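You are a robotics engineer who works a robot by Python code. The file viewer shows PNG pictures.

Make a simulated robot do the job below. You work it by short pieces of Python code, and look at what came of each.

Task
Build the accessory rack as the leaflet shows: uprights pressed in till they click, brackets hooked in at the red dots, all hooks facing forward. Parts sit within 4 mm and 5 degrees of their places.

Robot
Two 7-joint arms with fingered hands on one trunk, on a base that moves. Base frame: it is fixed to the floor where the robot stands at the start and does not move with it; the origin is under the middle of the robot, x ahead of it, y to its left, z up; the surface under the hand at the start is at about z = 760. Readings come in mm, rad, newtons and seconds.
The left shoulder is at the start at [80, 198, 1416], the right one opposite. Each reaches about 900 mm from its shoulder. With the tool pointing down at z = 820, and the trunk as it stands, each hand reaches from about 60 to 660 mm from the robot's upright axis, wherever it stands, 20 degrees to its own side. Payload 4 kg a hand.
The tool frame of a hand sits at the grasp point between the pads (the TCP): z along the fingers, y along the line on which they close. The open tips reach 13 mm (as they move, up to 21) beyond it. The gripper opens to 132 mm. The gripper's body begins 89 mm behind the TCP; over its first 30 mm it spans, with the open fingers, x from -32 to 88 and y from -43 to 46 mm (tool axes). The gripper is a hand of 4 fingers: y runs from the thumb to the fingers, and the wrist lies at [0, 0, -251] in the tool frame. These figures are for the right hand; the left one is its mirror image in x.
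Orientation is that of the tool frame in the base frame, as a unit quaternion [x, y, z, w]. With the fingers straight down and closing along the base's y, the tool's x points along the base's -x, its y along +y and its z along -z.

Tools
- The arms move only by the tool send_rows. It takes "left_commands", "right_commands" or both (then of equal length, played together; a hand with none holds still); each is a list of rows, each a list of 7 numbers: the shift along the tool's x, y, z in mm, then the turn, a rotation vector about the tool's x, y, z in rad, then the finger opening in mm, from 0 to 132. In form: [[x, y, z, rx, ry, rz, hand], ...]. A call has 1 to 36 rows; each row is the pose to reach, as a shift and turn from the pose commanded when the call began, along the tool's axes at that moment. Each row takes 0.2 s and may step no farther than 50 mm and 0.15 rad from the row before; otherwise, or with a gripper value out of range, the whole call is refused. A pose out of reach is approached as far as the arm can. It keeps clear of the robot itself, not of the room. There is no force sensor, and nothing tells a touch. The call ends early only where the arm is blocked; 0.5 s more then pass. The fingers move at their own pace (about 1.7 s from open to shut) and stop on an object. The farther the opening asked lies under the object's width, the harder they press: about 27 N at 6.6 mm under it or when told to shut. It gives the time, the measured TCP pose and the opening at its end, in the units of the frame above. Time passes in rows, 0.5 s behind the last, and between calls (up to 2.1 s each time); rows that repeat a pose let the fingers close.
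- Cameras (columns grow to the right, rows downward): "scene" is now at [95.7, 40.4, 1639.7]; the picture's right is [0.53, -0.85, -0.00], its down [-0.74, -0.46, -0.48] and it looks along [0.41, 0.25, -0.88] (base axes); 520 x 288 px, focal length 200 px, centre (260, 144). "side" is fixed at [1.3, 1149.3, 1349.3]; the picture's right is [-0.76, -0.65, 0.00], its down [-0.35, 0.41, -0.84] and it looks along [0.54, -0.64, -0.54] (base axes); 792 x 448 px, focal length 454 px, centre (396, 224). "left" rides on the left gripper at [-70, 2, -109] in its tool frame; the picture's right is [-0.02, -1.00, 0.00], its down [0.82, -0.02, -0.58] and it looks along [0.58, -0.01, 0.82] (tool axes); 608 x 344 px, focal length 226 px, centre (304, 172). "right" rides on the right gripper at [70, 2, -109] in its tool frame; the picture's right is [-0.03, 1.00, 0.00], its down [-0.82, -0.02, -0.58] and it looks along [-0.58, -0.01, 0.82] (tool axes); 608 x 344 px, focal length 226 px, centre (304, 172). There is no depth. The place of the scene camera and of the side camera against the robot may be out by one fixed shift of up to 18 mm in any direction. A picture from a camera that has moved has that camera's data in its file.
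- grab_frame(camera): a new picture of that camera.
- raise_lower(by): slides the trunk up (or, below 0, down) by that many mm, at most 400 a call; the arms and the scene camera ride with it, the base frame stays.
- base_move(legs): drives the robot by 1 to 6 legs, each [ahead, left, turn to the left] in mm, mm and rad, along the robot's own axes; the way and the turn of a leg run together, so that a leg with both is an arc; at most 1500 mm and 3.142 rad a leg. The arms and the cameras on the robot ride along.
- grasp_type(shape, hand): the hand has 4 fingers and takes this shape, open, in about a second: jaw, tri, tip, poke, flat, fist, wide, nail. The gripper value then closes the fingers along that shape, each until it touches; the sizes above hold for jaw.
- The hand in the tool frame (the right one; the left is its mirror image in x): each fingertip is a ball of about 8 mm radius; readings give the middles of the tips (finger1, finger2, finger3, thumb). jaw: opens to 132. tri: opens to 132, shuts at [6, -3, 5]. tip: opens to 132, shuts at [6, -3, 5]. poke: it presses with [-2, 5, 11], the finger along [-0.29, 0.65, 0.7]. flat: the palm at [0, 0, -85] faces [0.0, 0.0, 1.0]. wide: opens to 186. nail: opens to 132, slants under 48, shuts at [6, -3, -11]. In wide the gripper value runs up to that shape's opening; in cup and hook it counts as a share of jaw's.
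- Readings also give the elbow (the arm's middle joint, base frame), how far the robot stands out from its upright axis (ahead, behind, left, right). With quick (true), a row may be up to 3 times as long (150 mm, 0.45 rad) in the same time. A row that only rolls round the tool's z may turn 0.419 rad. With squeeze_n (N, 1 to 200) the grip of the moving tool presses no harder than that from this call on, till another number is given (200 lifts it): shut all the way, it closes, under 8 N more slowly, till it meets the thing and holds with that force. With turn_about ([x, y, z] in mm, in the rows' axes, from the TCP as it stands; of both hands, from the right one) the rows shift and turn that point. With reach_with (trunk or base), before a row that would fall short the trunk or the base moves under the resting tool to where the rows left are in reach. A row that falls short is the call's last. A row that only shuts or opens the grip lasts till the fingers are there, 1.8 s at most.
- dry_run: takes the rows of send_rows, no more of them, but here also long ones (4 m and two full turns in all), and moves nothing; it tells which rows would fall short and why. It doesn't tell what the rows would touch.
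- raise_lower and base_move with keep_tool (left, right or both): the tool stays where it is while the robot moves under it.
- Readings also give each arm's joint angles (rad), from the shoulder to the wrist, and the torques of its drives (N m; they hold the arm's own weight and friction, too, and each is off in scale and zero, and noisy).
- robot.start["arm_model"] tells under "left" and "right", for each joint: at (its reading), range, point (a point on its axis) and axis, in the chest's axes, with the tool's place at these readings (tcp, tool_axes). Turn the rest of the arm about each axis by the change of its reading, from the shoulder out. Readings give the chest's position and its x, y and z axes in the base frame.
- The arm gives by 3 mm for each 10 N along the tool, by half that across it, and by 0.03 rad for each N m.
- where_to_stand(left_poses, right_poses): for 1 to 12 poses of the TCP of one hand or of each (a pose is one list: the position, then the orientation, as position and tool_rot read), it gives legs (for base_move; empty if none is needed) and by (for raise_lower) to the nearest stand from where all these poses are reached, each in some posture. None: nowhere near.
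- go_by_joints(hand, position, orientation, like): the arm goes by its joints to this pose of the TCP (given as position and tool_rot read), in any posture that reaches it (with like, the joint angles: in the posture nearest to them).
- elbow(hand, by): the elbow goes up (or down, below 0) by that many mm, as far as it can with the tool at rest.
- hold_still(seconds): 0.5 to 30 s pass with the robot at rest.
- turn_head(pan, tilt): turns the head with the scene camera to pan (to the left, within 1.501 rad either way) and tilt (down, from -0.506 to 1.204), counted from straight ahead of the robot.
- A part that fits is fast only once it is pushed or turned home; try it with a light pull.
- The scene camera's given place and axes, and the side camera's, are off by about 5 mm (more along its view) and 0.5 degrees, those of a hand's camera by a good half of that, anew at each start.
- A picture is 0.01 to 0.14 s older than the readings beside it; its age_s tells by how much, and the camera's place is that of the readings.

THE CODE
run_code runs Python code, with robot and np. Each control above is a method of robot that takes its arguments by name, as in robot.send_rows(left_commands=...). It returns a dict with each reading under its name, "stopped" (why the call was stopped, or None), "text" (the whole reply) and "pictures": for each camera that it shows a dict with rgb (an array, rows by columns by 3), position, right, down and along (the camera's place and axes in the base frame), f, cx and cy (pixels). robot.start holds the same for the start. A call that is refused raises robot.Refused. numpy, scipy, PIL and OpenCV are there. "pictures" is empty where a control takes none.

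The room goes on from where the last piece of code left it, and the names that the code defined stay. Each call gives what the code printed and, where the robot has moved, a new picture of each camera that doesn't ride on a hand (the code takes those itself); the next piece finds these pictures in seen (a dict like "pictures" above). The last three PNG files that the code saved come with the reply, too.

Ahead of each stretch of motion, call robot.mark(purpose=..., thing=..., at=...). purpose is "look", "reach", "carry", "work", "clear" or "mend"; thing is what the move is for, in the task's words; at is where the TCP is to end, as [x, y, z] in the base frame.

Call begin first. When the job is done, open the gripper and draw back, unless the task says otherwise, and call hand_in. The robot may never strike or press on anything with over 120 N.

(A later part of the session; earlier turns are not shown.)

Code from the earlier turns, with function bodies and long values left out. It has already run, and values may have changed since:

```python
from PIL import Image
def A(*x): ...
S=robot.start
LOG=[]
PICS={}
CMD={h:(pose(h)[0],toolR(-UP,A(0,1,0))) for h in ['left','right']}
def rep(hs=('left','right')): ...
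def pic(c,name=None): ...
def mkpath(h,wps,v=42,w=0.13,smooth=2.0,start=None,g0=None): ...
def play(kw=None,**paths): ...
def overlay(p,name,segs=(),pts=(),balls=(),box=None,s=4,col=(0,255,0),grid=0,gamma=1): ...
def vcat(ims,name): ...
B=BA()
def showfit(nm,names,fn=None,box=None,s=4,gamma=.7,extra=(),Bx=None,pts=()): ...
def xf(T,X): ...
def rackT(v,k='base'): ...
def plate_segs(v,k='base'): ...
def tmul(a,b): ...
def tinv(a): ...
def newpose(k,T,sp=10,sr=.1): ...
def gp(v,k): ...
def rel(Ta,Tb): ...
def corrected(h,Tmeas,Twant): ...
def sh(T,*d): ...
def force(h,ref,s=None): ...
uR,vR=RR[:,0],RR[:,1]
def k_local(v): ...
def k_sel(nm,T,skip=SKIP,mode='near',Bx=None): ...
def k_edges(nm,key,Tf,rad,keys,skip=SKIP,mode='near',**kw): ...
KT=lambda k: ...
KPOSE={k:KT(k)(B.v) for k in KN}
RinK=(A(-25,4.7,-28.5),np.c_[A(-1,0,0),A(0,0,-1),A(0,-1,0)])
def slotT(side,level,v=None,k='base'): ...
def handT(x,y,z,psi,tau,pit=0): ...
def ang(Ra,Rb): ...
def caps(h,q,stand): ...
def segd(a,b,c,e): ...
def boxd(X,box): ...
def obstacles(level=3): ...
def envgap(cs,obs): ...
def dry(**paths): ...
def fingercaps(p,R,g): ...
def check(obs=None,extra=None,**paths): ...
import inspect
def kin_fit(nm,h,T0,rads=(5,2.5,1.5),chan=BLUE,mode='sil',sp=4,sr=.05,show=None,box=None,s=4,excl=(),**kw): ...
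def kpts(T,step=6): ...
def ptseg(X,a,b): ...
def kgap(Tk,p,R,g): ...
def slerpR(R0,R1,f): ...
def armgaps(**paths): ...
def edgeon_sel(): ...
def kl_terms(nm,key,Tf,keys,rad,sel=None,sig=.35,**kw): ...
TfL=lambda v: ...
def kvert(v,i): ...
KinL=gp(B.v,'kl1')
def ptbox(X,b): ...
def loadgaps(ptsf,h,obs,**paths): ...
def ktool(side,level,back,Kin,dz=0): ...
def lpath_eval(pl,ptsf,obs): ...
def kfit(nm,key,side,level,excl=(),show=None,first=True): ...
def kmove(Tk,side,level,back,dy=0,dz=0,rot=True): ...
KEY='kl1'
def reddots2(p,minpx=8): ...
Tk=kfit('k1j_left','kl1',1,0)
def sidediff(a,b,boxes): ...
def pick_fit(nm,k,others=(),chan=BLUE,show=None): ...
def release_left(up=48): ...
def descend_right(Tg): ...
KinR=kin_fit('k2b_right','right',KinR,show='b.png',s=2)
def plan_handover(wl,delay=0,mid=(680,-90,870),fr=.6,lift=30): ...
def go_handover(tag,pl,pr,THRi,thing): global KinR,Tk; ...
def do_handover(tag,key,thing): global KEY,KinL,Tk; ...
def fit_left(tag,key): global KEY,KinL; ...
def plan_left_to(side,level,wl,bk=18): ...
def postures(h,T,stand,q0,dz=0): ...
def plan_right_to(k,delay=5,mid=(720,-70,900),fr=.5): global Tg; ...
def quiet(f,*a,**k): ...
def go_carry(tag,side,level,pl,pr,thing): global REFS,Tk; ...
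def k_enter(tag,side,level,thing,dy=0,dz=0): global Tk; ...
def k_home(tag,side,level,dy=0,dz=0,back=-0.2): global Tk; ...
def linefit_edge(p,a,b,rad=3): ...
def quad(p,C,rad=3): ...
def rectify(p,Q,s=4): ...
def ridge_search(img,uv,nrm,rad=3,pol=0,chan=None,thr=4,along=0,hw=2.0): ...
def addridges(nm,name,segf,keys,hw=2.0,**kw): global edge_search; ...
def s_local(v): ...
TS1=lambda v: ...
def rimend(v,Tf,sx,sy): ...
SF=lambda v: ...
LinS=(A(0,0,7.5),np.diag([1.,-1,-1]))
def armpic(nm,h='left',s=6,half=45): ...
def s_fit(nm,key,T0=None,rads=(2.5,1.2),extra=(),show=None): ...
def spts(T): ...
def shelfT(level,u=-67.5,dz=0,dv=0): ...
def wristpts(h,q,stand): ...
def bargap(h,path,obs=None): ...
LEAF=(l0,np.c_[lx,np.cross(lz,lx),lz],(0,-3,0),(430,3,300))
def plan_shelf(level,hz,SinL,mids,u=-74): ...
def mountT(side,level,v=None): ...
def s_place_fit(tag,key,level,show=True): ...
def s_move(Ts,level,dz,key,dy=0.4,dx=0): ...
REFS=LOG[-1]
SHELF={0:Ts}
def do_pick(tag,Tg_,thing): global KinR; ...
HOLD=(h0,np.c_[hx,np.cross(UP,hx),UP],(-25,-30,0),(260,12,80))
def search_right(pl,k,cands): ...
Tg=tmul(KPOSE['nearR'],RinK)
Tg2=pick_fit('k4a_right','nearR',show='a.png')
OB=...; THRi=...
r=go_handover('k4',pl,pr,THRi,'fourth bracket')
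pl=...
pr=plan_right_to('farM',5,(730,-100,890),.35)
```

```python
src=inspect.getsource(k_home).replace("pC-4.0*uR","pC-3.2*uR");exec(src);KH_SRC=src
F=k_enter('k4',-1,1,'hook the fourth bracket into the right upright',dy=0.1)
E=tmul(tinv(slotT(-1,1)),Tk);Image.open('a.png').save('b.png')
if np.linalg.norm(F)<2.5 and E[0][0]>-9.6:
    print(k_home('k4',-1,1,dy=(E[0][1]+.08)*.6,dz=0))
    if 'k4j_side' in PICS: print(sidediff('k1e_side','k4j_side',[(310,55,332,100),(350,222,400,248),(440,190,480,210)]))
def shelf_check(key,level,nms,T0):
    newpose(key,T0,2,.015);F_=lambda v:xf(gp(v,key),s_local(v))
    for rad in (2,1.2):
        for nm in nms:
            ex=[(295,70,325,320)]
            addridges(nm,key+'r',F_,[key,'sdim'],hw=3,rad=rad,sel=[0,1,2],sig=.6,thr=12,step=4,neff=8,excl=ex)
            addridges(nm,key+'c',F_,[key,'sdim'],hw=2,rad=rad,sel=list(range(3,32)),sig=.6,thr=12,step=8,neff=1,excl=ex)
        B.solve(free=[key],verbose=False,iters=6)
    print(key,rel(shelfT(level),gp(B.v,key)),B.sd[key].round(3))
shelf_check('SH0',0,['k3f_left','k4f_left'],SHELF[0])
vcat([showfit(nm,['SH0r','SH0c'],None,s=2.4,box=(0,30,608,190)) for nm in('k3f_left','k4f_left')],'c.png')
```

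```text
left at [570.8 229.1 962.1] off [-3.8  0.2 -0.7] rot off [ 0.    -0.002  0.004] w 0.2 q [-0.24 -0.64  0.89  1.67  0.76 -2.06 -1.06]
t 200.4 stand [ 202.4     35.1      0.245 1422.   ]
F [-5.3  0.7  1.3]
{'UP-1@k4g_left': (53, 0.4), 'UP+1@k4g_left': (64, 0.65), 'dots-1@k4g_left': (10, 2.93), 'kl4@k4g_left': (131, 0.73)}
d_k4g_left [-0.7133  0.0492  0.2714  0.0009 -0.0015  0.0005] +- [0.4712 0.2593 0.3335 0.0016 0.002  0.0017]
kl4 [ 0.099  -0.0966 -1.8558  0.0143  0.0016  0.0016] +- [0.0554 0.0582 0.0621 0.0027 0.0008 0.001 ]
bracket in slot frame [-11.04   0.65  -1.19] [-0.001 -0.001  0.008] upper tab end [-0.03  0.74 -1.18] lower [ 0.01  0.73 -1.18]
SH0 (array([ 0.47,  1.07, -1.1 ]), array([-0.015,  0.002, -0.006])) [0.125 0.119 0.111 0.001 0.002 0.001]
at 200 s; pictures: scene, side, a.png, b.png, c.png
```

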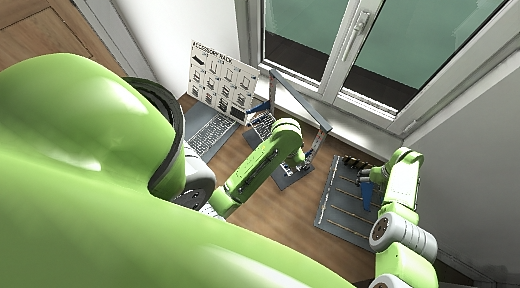

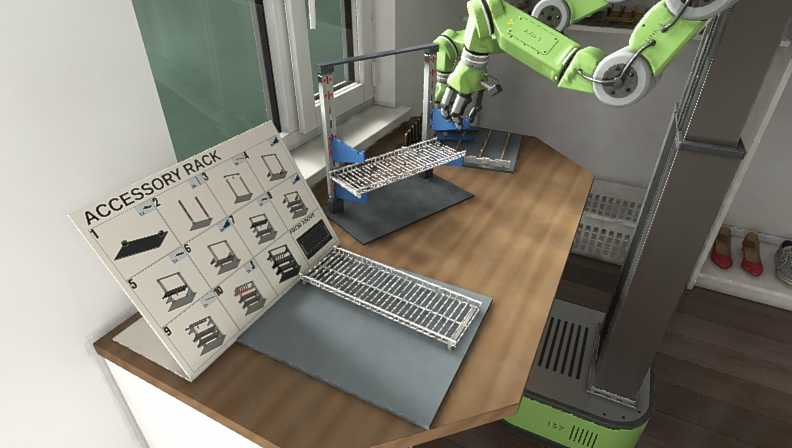

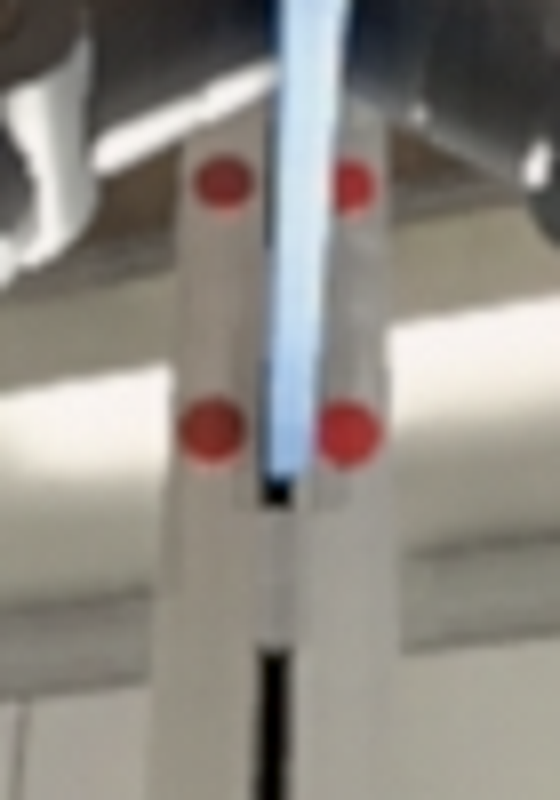

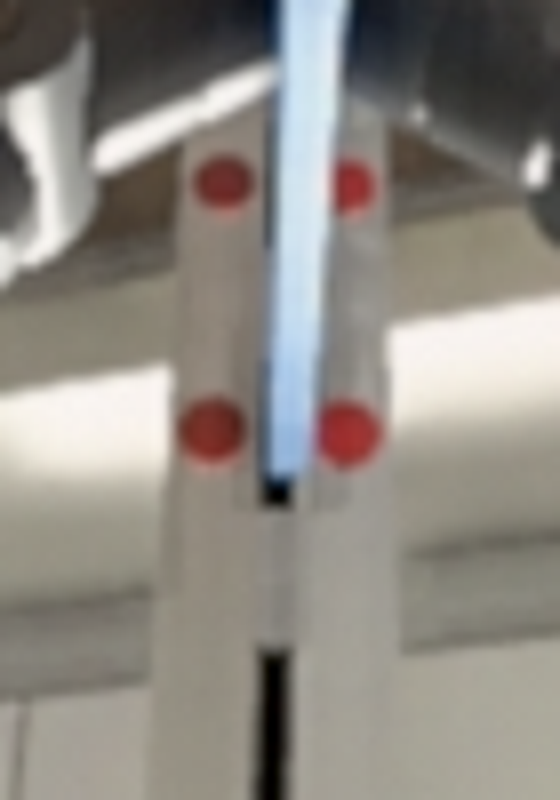

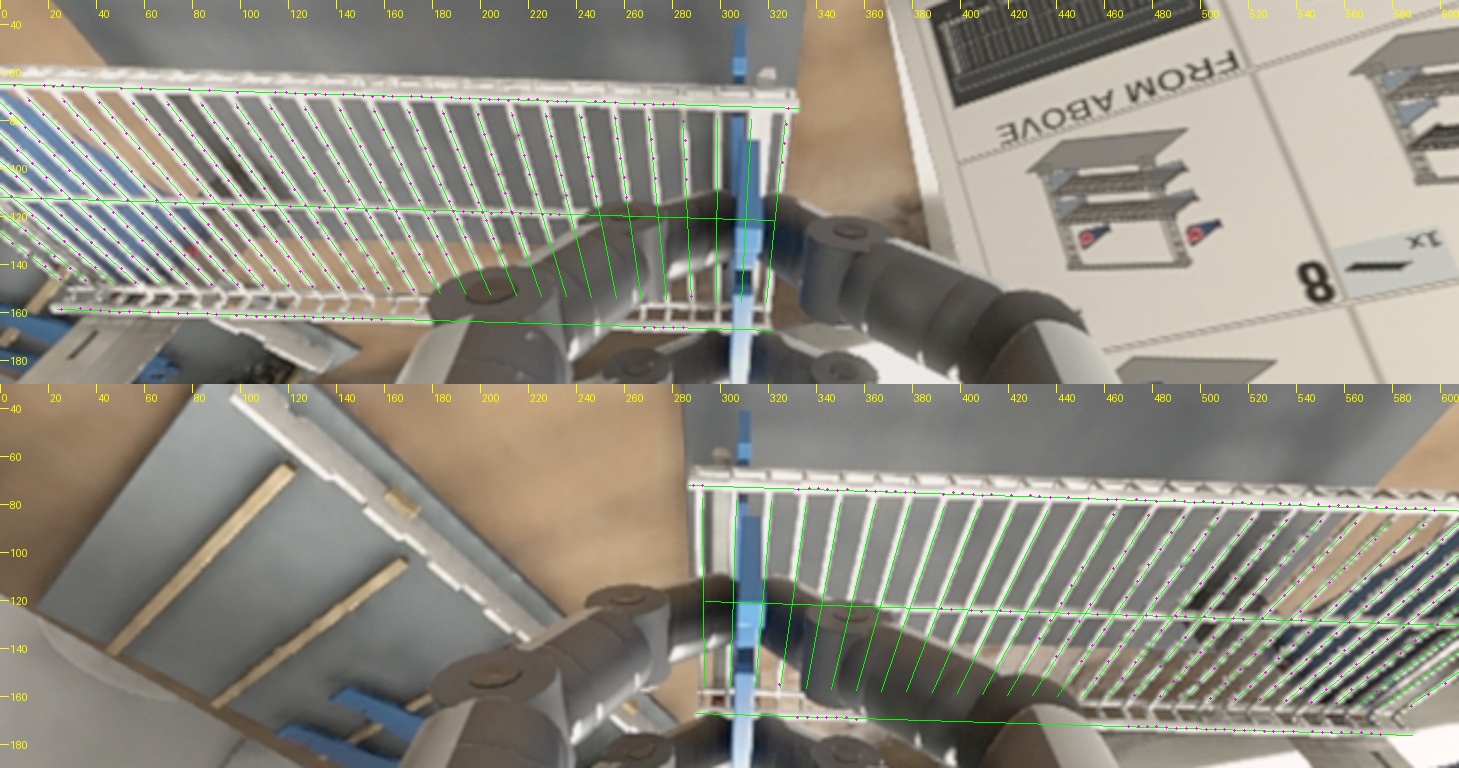

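```python
pC,RC=CMD['left'];dv=-0.85*vR+A(0,0,.8)
pl=[(pC-2.6*uR,RC,0),(pC-2.4*uR+dv,RC,0),(pC-0.6*uR+dv,RC,0)]
robot.mark(purpose='mend',thing='fourth bracket: tabs beside the slots',at=pl[-1][0].tolist())
r=play(left=pl);rep(('left',));F=force('left',REFS);print('F',F)
pic('left','k4g2_left');pic('side','k4g2_side');Tk=kfit('k4g2_left',KEY,-1,1)
overlay(B.cam('k4g2_left'),'a.png',s=8,gamma=.8,box=(270,180,340,280))
print(sidediff('k4f_side','k4g2_side',[(310,55,332,100),(350,222,400,248),(440,190,480,210)]))
```

```text
left at [570.5 228.5 963. ] off [-3.3  0.3 -0.6] rot off [0.003 0.004 0.003] w 0.3 q [-0.25 -0.64  0.9   1.66  0.76 -2.06 -1.05]
t 201.4 stand [ 202.8     35.2      0.245 1422.   ]
F [-8.1  1.4  1.8]
{'UP-1@k4g2_left': (60, 0.28), 'UP+1@k4g2_left': (63, 0.72), 'dots-1@k4g2_left': (10, 2.83), 'kl4@k4g2_left': (124, 0.79)}
d_k4g2_left [-0.2982  0.1176  1.0676  0.0002 -0.0013 -0.    ] +- [0.4675 0.2544 0.3338 0.0016 0.0021 0.0016]
kl4 [ 0.0677 -0.191  -1.8503  0.0152  0.0007  0.0006] +- [0.0518 0.0518 0.0619 0.0025 0.0008 0.0009]
bracket in slot frame [-11.     0.34  -0.35] [0.001 0.005 0.008] upper tab end [-0.06  0.44 -0.4 ] lower [-0.22  0.48 -0.4 ]
[(0.998, [-0.0, 0.019999999552965164]), (0.998, [0.03999999910593033, 0.009999999776482582]), (0.999, [-0.0, -0.0])]
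at 201 s; pictures: scene, side, a.png
```

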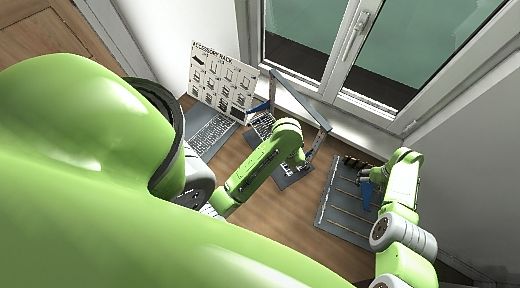

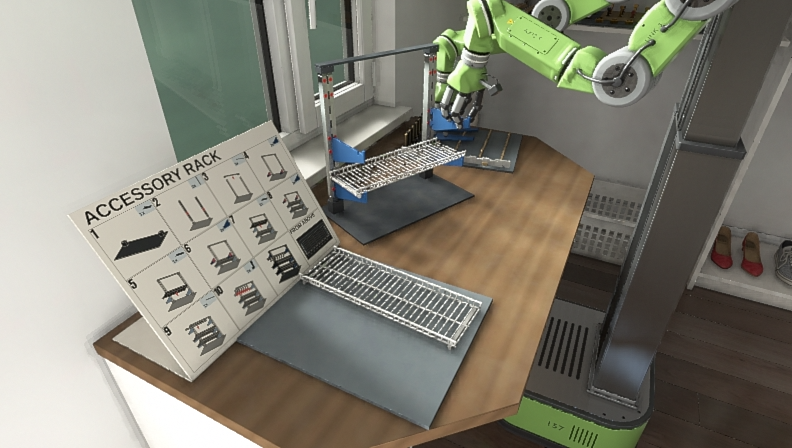

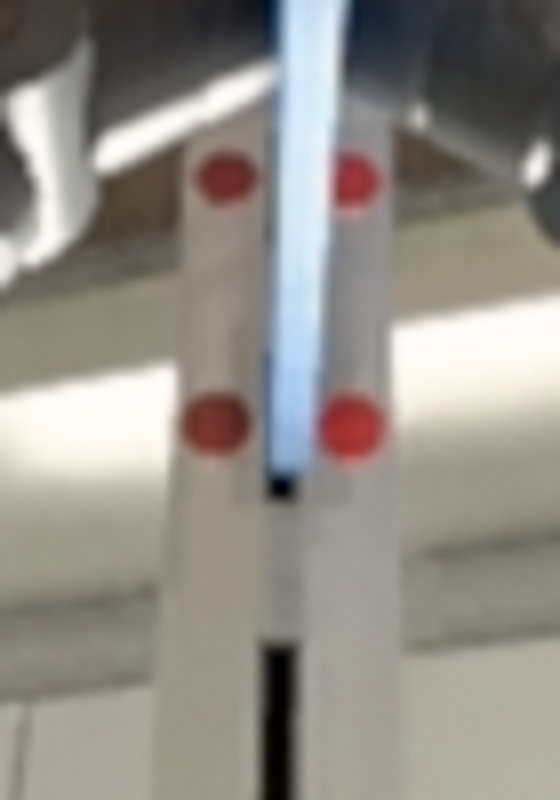

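```python
pC,RC=CMD['left'];dv=-0.75*vR+A(0,0,.3)
pl=[(pC-3.6*uR,RC,0),(pC-3.6*uR+dv,RC,0),(pC-2.2*uR+dv,RC,0),(pC-0.8*uR+dv,RC,0)]
r=play(left=pl);rep(('left',));F=force('left',REFS);print('F',F)
pic('left','k4g3_left');pic('side','k4g3_side');Tk=kfit('k4g3_left',KEY,-1,1)
overlay(B.cam('k4g3_left'),'a.png',s=8,gamma=.8,box=(270,180,340,280))
```

```text
left at [570.7 228.2 963.4] off [-2.2  0.6 -0.5] rot off [-0.002  0.     0.004] w 0.8 q [-0.25 -0.64  0.9   1.67  0.76 -2.06 -1.05]
t 202.8 stand [ 204.      35.7      0.245 1422.8  ]
F [-5.8  0.4  1.1]
{'UP-1@k4g3_left': (64, 0.38), 'UP+1@k4g3_left': (62, 0.67), 'dots-1@k4g3_left': (10, 2.3), 'dots1@k4g3_left': (2, 0.11), 'kl4@k4g3_left': (128, 0.73)}
d_k4g3_left [-0.413  -0.5342  0.3388  0.0026  0.0013 -0.0006] +- [0.4536 0.2311 0.3266 0.0013 0.0019 0.0015]
kl4 [ 0.0682 -0.2154 -1.8428  0.0127  0.001  -0.0001] +- [0.0491 0.0464 0.0611 0.0024 0.0007 0.0008]
bracket in slot frame [-10.77  -1.09   0.08] [-0.001  0.003  0.008] upper tab end [ 0.19 -1.02  0.04] lower [ 0.08 -1.05  0.04]
at 203 s; pictures: scene, side, a.png
```

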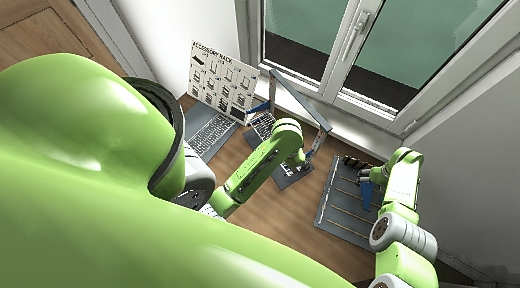

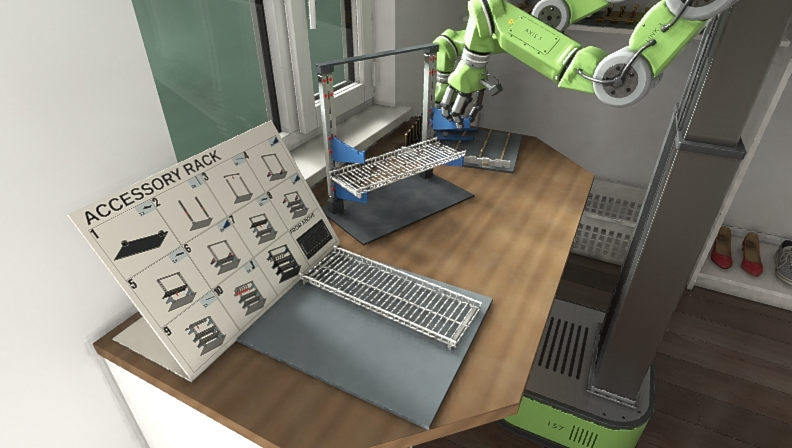

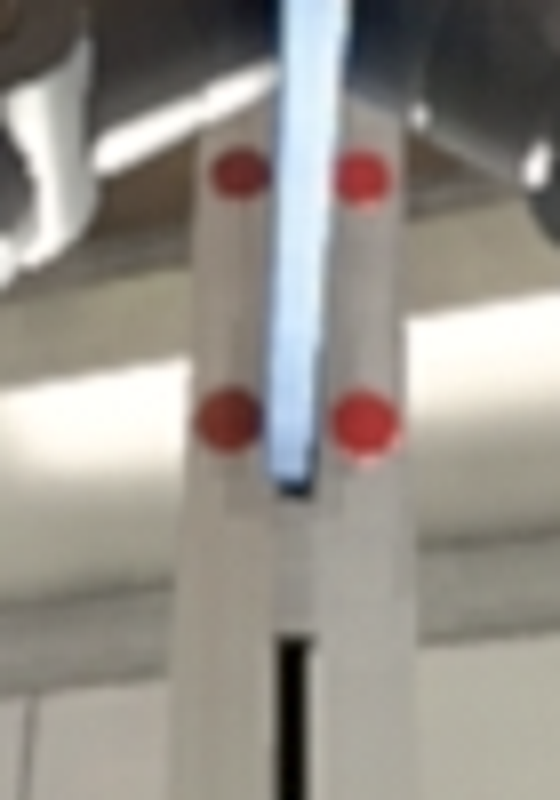

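```python
pC,RC=CMD['left']
pl=[(pC-0.7*uR+f*1.15*vR,RC,0) for f in(.35,.7,1)]
r=play(left=pl);rep(('left',));F=force('left',REFS);print('F',F)
pic('left','k4g4_left');Tk=kfit('k4g4_left',KEY,-1,1)
overlay(B.cam('k4g4_left'),'a.png',s=8,gamma=.8,box=(270,180,340,280))
```

```text
left at [573.  228.4 964. ] off [ 0.6 -0.5  0.1] rot off [-0.001  0.     0.002] w 0.8 q [-0.24 -0.64  0.9   1.67  0.76 -2.06 -1.06]
t 203.7 stand [ 204.5     34.5      0.245 1422.1  ]
F [ 0.5  0.  -0.9]
{'UP-1@k4g4_left': (53, 0.36), 'UP+1@k4g4_left': (63, 0.64), 'dots-1@k4g4_left': (8, 1.46), 'kl4@k4g4_left': (123, 0.69)}
d_k4g4_left [-1.0671  0.3663 -0.3014 -0.0003 -0.0016  0.0008] +- [0.4858 0.2581 0.3433 0.0017 0.0021 0.0017]
kl4 [ 0.0732 -0.2296 -1.8356  0.012   0.001  -0.0002] +- [0.0466 0.0427 0.0606 0.0023 0.0007 0.0008]
bracket in slot frame [-9.63 -0.25  0.13] [-0.005  0.     0.007] upper tab end [ 1.37 -0.22  0.13] lower [ 1.36 -0.38  0.13]
at 204 s; pictures: scene, side, a.png
```

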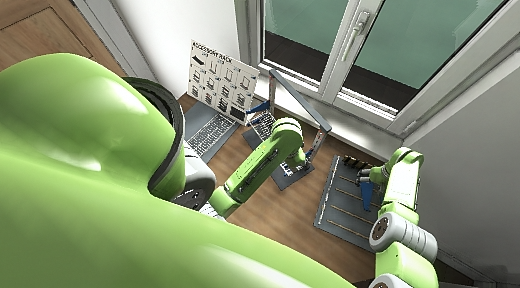

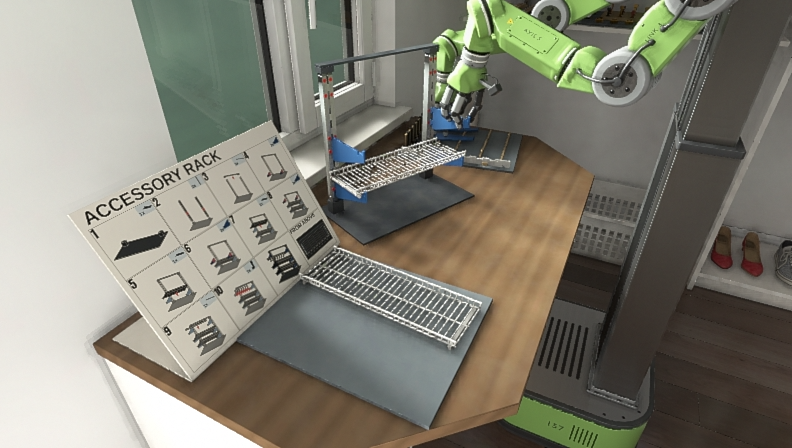

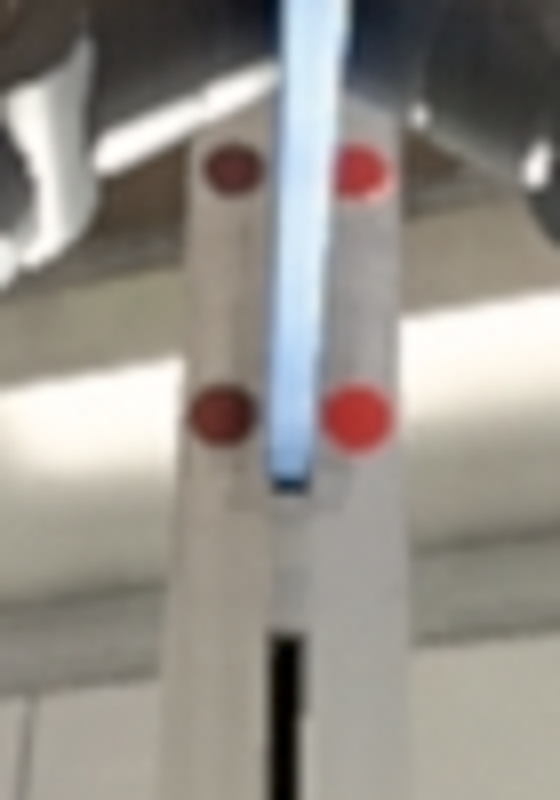

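```python
robot.mark(purpose='work',thing='hook the fourth bracket into the right upright',at=kmove(Tk,-1,1,0,0,-7.7,rot=False)[0].tolist())
print(k_home('k4',-1,1,dy=-.3,dz=-.1))
if 'k4j_side' in PICS: print(sidediff('k1e_side','k4j_side',[(310,55,332,100),(350,222,400,248),(440,190,480,210)]))
```

```text
F in [-3.1 -0.9  1.8]
in: [-0.77  0.3  -0.27]
F down [-1.2 -0.   1. ]
down: [-0.28 -0.1  -7.54] [-0.003  0.002  0.007]
F pull [ 5.6 -1.2  0.3]
pull: [-0.95 -0.04 -8.1 ] [-0.003 -0.005  0.007]
left at [580.6 226.9 954.3] off [ 2.  -0.7  0.5] rot off [ 0.    -0.006  0.003] w 0.8 q [-0.25 -0.61  0.88  1.64  0.74 -2.02 -1.08]
t 206.3 stand [ 206.3     33.9      0.245 1423.   ]
True
[(0.997, [0.019999999552965164, -0.009999999776482582]), (0.809, [0.550000011920929, -0.3199999928474426]), (0.984, [-0.15000000596046448, 0.03999999910593033])]
at 206 s; pictures: scene, side, a.png
```

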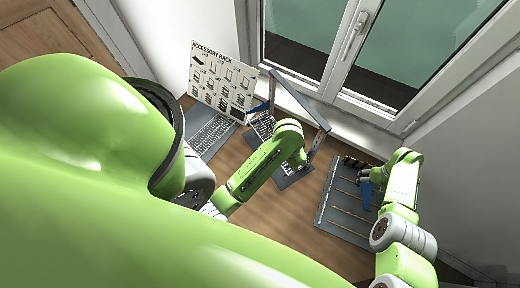

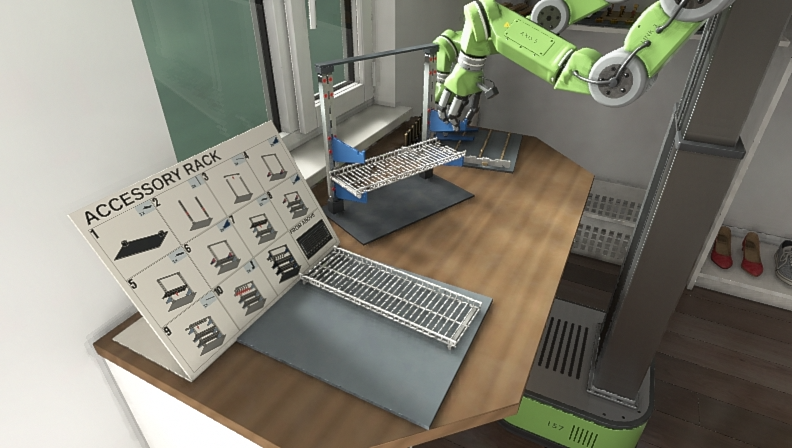

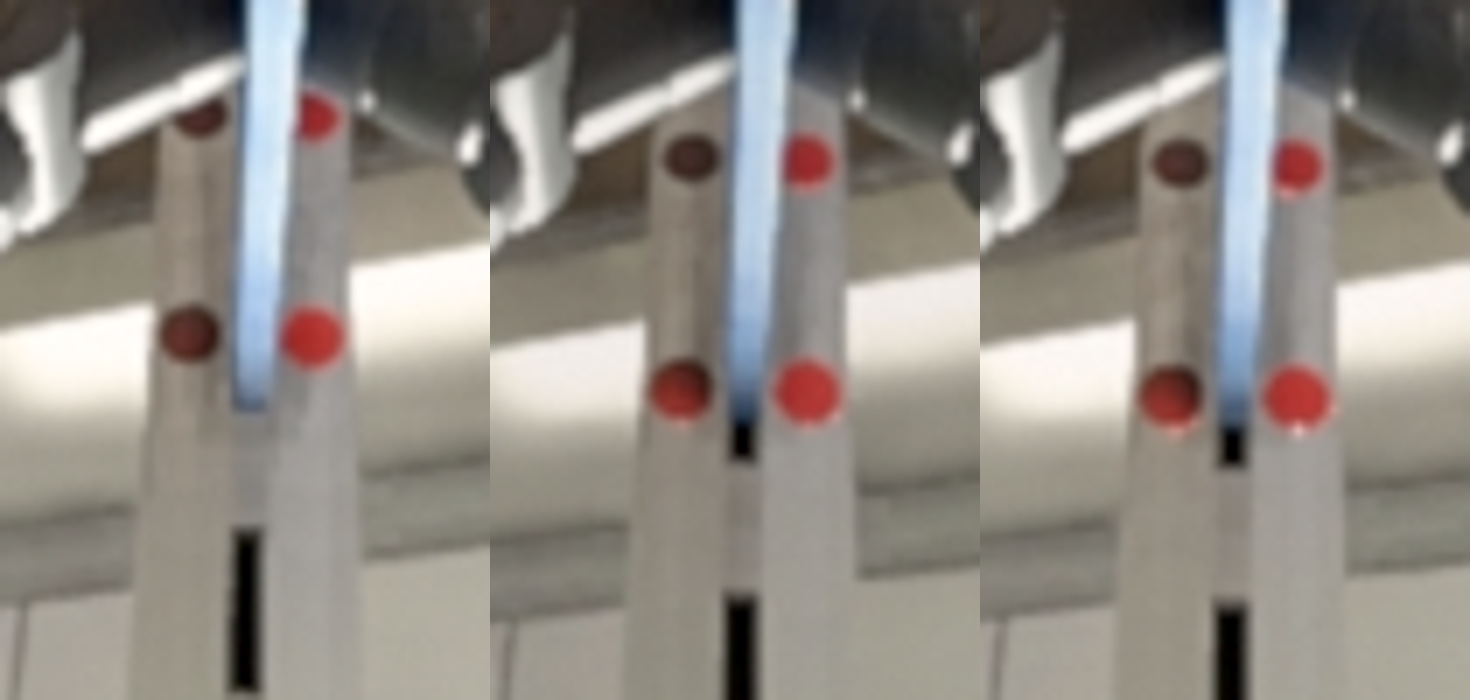

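```python
T=TS1(B.v);newpose('S2',(T[0]+A(-.3,2.3,-22),T[1]),3,.015);B.sg['S2'][3:5]=.003
TS2=lambda v:gp(v,'S2');SF2=lambda v:xf(TS2(v),s_local(v))
for rad in (2,1.2):
    for nm in('k4j_side','k3c_side' if 'k3c_side' in PICS else 'k3f_side'):
        addridges(nm,'S2r',SF2,['S2','sdim'],hw=1.6,rad=rad,sel=[0,1,2],sig=.5,thr=15,step=4,neff=10)
        addridges(nm,'S2c',SF2,['S2','sdim'],hw=1.3,rad=rad*.7,sel=list(range(3,32)),sig=.6,thr=15,step=4,neff=1)
    B.solve(free=['S2'],verbose=False)
B.pr('S2');print(TS2(B.v)[0]);showfit('k4j_side',['S2r','S2c'],'a.png',s=6,box=(285,225,505,360))
OB=obstacles(1);OB.insert(3,LEAF);OB.insert(3,HOLD)
for s_ in(-1,1): OB.insert(3,(*rackT(B.v),(-136,s_*150-4,141),(0,s_*150+4,207)))
T0=CMD['left'];T1=sh(T0,0,0,-60);TBh=tmul(TS2(B.v),sh(LinS,0,0,-62))
for w1,w2 in [((600,335,1035),(555,520,1010)),((612,340,1030),(560,520,1000))]:
    pl=[(*T0,24)]+mkpath('left',[dict(p=T1[0],R=T1[1],g=26,v=26),dict(p=A(*w1),R=slerpR(T0[1],TBh[1],.45),g=30),dict(p=A(*w2),R=slerpR(T0[1],TBh[1],.85),g=70),dict(p=TBh[0]+A(12,-16,30),R=TBh[1],g=132),dict(p=TBh[0],v=25)],g0=24)
    o=check(OB,left=pl);print(bargap('left',pl))
```

```text
S2 [-1.7512 -1.263   0.4811  0.0007 -0.0002  0.0009] +- [0.743  0.8957 1.0195 0.0024 0.0024 0.0027]
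[424.616 661.03  781.906]
{'arms': (220, 3), 'left': {'col': 7, 'env': 48, 'fing': (7, 0), 'm': 0.31, 'q6': 1.92, 'q': [0.9, 0.18, 0.39, 1.0, 0.62, -1.92, -1.94]}}
dry 20 rows: every row is in reach
[76, 78, 82, 87, 86, 76, 69, 74, 87, 100, 115, 131, 153, 178, 203, 229, 251, 269, 279, 282]
{'arms': (220, 3), 'left': {'col': 12, 'env': 48, 'fing': (7, 0), 'm': 0.35, 'q6': 1.92, 'q': [0.9, 0.18, 0.4, 0.99, 0.62, -1.92, -1.95]}}
dry 20 rows: every row is in reach
[76, 78, 82, 87, 84, 72, 61, 62, 76, 91, 106, 124, 147, 173, 199, 226, 249, 269, 279, 282]
at 206 s; pictures: scene, side, a.png
```

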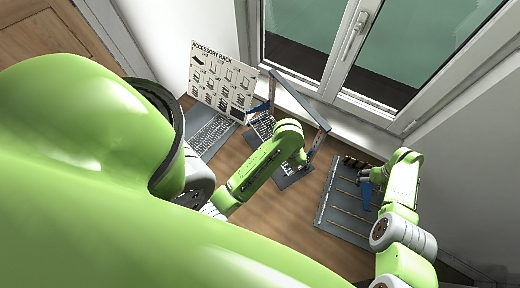

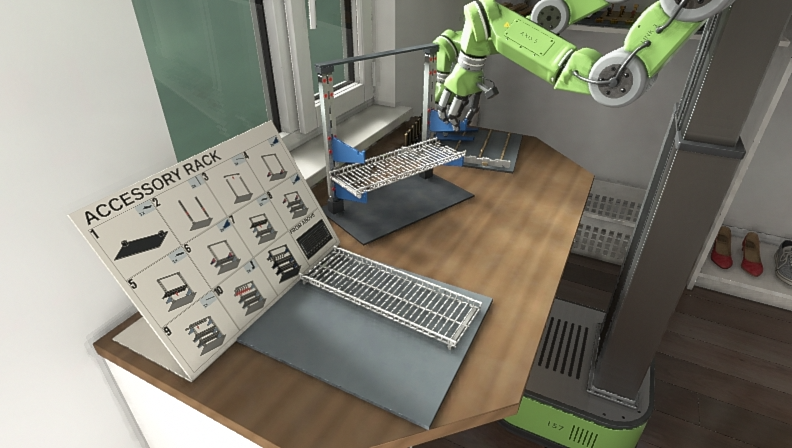

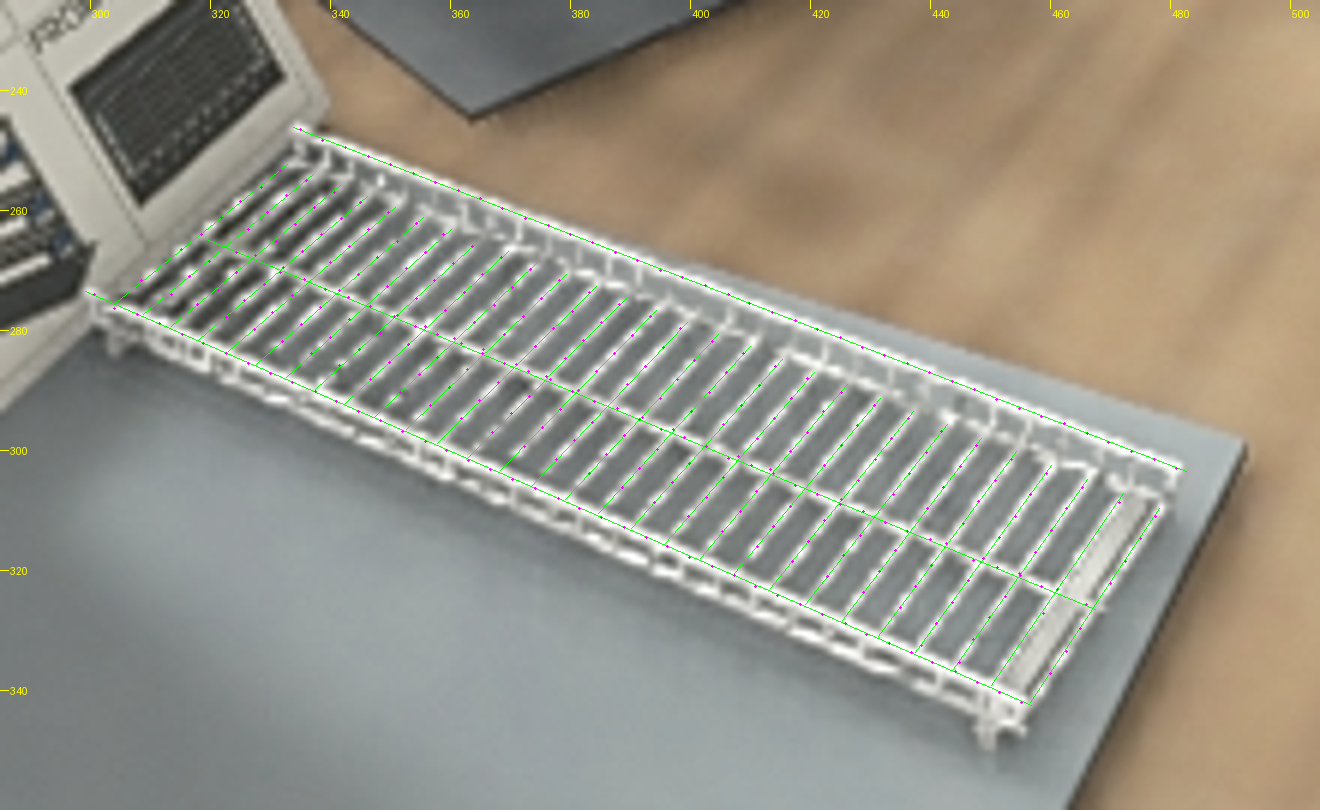

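```python
robot.mark(purpose='reach',thing='second wire shelf',at=tmul(TS2(B.v),LinS)[0].tolist())
r=play(left=pl);rep()
for c in('left','side'): pic(c,'s2a_'+c)
nm='s2a_left';B.usepic(nm,.9,.003)
for rad in (3,1.2):
    addridges(nm,'S2r',SF2,['S2','sdim'],hw=4,rad=rad+1,sel=[0,1,2],sig=.4,thr=15,step=4,neff=10)
    addridges(nm,'S2c',SF2,['S2','sdim'],hw=2.2,rad=rad,sel=list(range(3,32)),sig=.6,thr=15,step=8,neff=2)
    B.solve(free=['S2','d_'+nm],verbose=False)
B.pr('S2','d_'+nm);print({t[0]:(len(t[2](B.v)),round(float(np.sqrt(np.mean(t[2](B.v)**2))),2)) for t in B.terms if t[0][:2]=='S2'})
showfit(nm,['S2r','S2c'],'a.png',s=2.4)
TSg=corrected('left',B.tool(nm),tmul(TS2(B.v),LinS));print(rel(CMD['left'],TSg),TSg[0])
```

```text
left at [424.6 662.6 850.6] off [ 0.   1.5 -0.8] rot off [-0.003 -0.004 -0.   ] w 130.2 q [ 0.9   0.16  0.46  0.96  0.62 -1.91 -1.95]
right at [794.9 -42.  813.6] off [-0.4  1.1  0.7] rot off [-0.002 -0.     0.   ] w 70.7 q [0.04 0.24 0.57 0.54 2.66 1.61 0.92]
t 211.8 stand [ 205.3     34.       0.245 1422.1  ]
S2 [-0.9961 -2.1056 -0.5153  0.0004 -0.0008  0.0009] +- [0.3998 0.4703 0.5252 0.0022 0.0017 0.0019]
d_s2a_left [-1.1273 -0.6113  0.667  -0.0008  0.0006  0.0013] +- [0.4047 0.4928 0.5314 0.0027 0.002  0.0019]
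{'S2r@k4j_side': (119, 0.16), 'S2c@k4j_side': (219, 0.09), 'S2r@k3f_side': (118, 0.16), 'S2c@k3f_side': (219, 0.09), 'S2r@s2a_left': (174, 0.21), 'S2c@s2a_left': (253, 0.14)}
(array([ 1.2 ,  2.55, 63.33]), array([ 0.004, -0.002,  0.002])) [426.177 658.692 788.073]
at 212 s; pictures: scene, side, a.png
```

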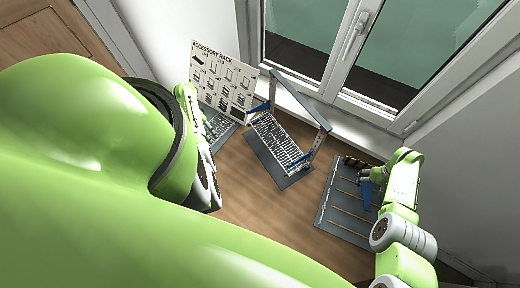

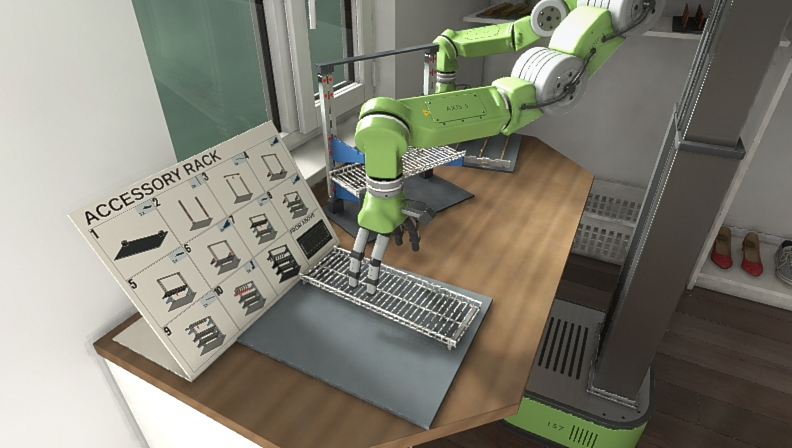

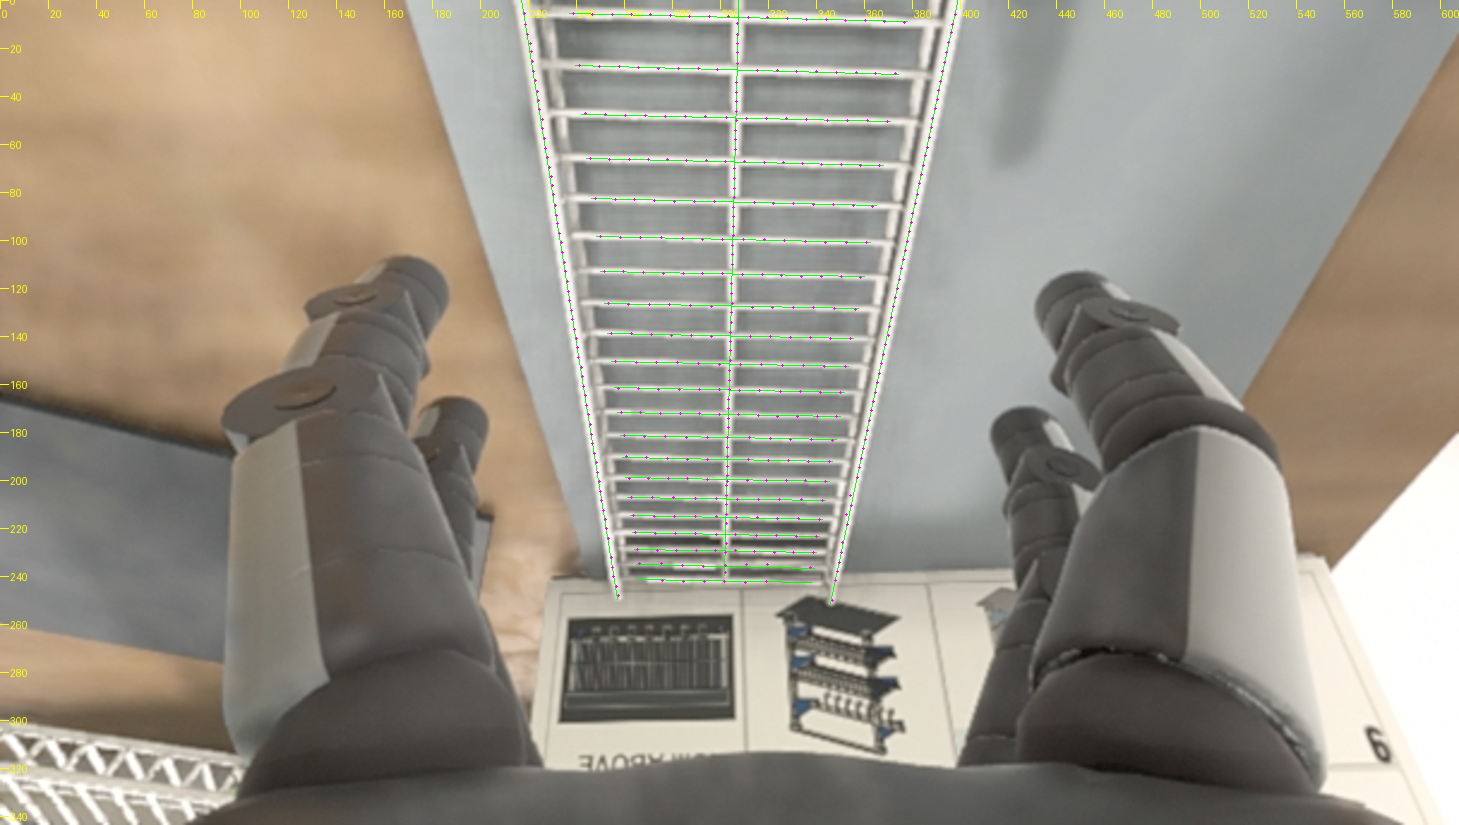

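```python
REFS=LOG[-1]
pl=mkpath('left',[dict(p=TSg[0]+A(0,0,25),R=TSg[1],v=26),dict(p=TSg[0],v=14)],smooth=1.3)+[(*TSg,132),(*TSg,60)]
r=play(left=pl,kw=dict(squeeze_n=28));rep(('left',));print(S['left_fingertips'],force('left',REFS))
for c in('left','side'): pic(c,'s2b_'+c)
SinL=s_fit('s2b_left','sl2',tinv(LinS),show='a.png');print(rel(tinv(LinS),SinL))
def plan_shelf2(level,SinL,mids,u=-74):
    p0,R0=CMD['left'];Te=tmul(shelfT(level,u,22),tinv(SinL))
    return mkpath('left',[dict(p=p0+A(0,0,36),v=20)]+[dict(p=A(*m[:3]),R=slerpR(R0,Te[1],m[3])) for m in mids]+[dict(p=Te[0]-30*uR+A(0,0,5),R=Te[1]),dict(p=Te[0],v=20)],w=.12,v=38)
for mids in [[(430,620,940,.04),(515,500,1010,.45),(575,405,1010,.9)],[(435,610,950,.04),(520,505,1012,.45),(578,410,1010,.9)]]:
    pl=plan_shelf2(1,SinL,mids);o=check(OB,left=pl);e,a=loadgaps(lambda T:spts(tmul(T,SinL)),'left',OB[:-3],left=pl);print(bargap('left',pl))
```

```text
left at [424.7 659.9 787.7] off [-1.5  1.2 -0.4] rot off [ 0.004  0.001 -0.001] w 108.6 q [ 0.89  0.26  0.29  0.83  0.49 -1.64 -2.06]
t 214.9 stand [ 205.4     34.3      0.245 1422.1  ]
[[-18.4, 60.0, 5.7], [17.8, 59.8, 5.8], [17.8, -61.4, 5.4], [-18.4, -61.3, 7.1]] [-0.4  0.8  1.2]
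{'sl2r@s2b_left': (171, 0.38), 'sl2c@s2b_left': (254, 0.18)}
sl2 [ 0.4    -1.0749  0.4727 -0.0037  0.0022  0.0065] +- [0.0748 0.0613 0.0871 0.0032 0.001  0.0007]
(array([ 0.4 ,  1.07, -0.47]), array([-0.004, -0.002, -0.006]))
{'arms': (251, 8), 'left': {'col': 8, 'env': 18, 'fing': (22, 18), 'm': 0.33, 'q6': 1.66, 'q': [0.06, -0.3, 1.32, 0.81, 0.87, -2.34, 0.37]}}
dry 19 rows: every row is in reach
load-env [29, 35, 48, 64, 56, 50, 49, 30, 9, 12, 20, 21, 21, 21, 15, 11, 8, 6, 5]
load-arm [633, 632, 627, 620, 611, 604, 595, 550, 500, 449, 409, 376, 343, 312, 280, 251, 231, 224, 222]
[280, 279, 277, 272, 267, 263, 244, 217, 192, 166, 145, 128, 111, 95, 78, 57, 33, 19, 14]
{'arms': (252, 8), 'left': {'col': 10, 'env': 18, 'fing': (22, 18), 'm': 0.33, 'q6': 1.66, 'q': [0.06, -0.3, 1.33, 0.81, 0.87, -2.34, 0.37]}}
dry 19 rows: every row is in reach
load-env [29, 36, 48, 62, 51, 45, 44, 28, 10, 13, 21, 23, 22, 22, 19, 11, 8, 6, 5]
load-arm [633, 632, 626, 616, 605, 597, 589, 553, 502, 457, 416, 383, 349, 317, 285, 253, 232, 224, 222]
[280, 279, 276, 269, 263, 260, 242, 216, 190, 166, 144, 126, 110, 94, 77, 56, 34, 19, 14]
at 215 s; pictures: scene, side, a.png
```

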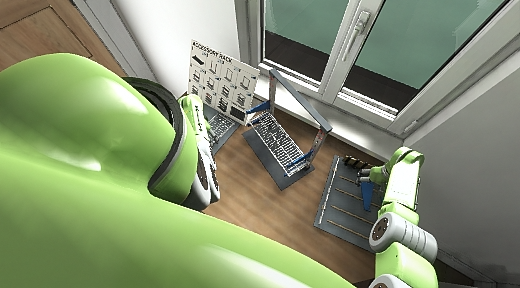

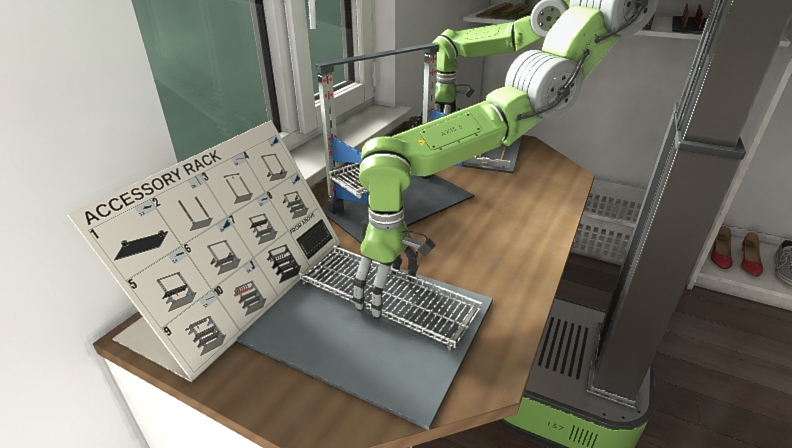

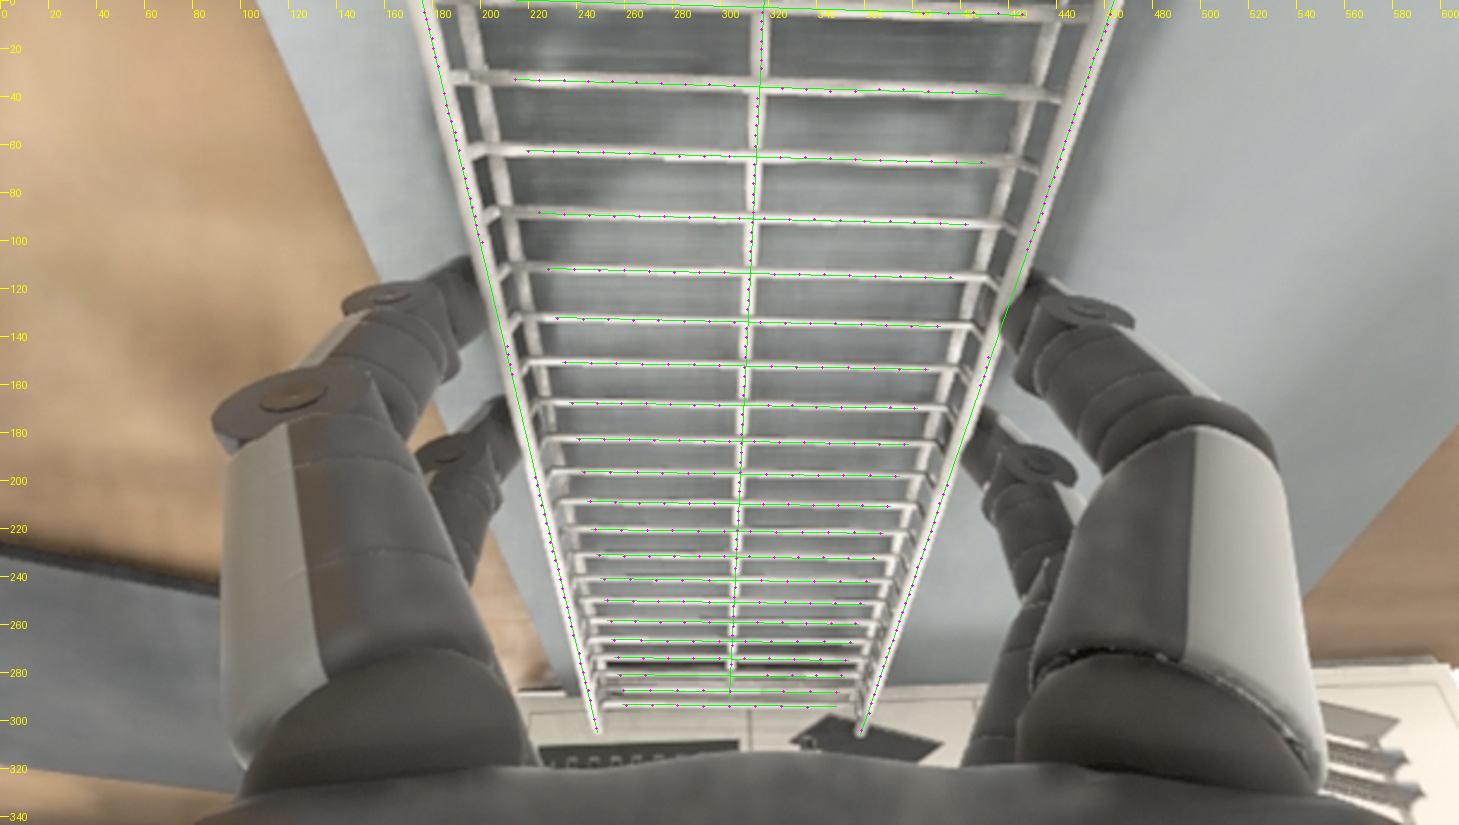

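```python
pl=plan_shelf2(1,SinL,[(440,625,975,.04),(525,510,1020,.45),(582,410,1014,.9)]);o=check(OB,left=pl);e,a=loadgaps(lambda T:spts(tmul(T,SinL)),'left',OB[:-3],left=pl);bg=bargap('left',pl);print(bg)
if o['ok'] and e>=4 and o['left']['col']>8 and min(bg)>10:
    robot.mark(purpose='carry',thing='second wire shelf onto the middle brackets',at=tmul(shelfT(1),tinv(SinL))[0].tolist())
    r=play(left=pl);rep();REFS=LOG[-1]
    for c in('left','side'): pic(c,'s2c_'+c)
    SinL=s_fit('s2c_left','sl2c',SinL);print(rel(tinv(LinS),SinL))
    sg=[tuple(x) for x in xf(tmul(B.tool('s2c_left'),SinL),s_local(B.v))][:3]+[(*x,(255,255,0)) for x in xf(mountT(1,1),k_local(B.v))]+[(*x,(255,0,0)) for x in plate_segs(B.v)]
    overlay(B.cam('s2c_left'),'a.png',segs=sg,s=2.4)
    overlay(B.cam('s2c_side'),'b.png',segs=sg[:2],s=7,box=(305,40,495,200))
```

```text
{'arms': (254, 9), 'left': {'col': 10, 'env': 18, 'fing': (22, 19), 'm': 0.32, 'q6': 1.65, 'q': [0.06, -0.3, 1.34, 0.79, 0.86, -2.32, 0.36]}}
dry 20 rows: every row is in reach
load-env [28, 35, 46, 62, 62, 61, 64, 51, 32, 19, 25, 30, 29, 28, 27, 22, 13, 8, 6, 5]
load-arm [633, 632, 628, 622, 616, 612, 609, 595, 543, 495, 450, 409, 378, 343, 312, 282, 250, 231, 224, 222]
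[280, 279, 277, 271, 266, 265, 254, 233, 206, 181, 157, 136, 119, 104, 88, 72, 53, 33, 18, 14]
left at [ 631.4  369.5 1001.2] off [ 0.1 -0.1 -0.1] rot off [-0.004 -0.001 -0.   ] w 107.7 q [ 0.06 -0.3   1.33  0.82  0.88 -2.36  0.39]
right at [795.2 -42.5 813.4] off [-0.1  0.6  0.5] rot off [-0.002 -0.     0.   ] w 70.7 q [0.04 0.22 0.61 0.5  2.67 1.6  0.92]
t 220.0 stand [ 205.3     34.1      0.245 1420.7  ]
{'sl2cr@s2c_left': (152, 0.27), 'sl2cc@s2c_left': (198, 0.16)}
sl2c [ 0.2913  1.0547  0.1432 -0.0043  0.0078 -0.0019] +- [0.074  0.0624 0.084  0.0035 0.0011 0.0007]
(array([ 0.69,  0.02, -0.62]), array([-0.008, -0.01 , -0.005]))
at 220 s; pictures: scene, side, a.png, b.png
```

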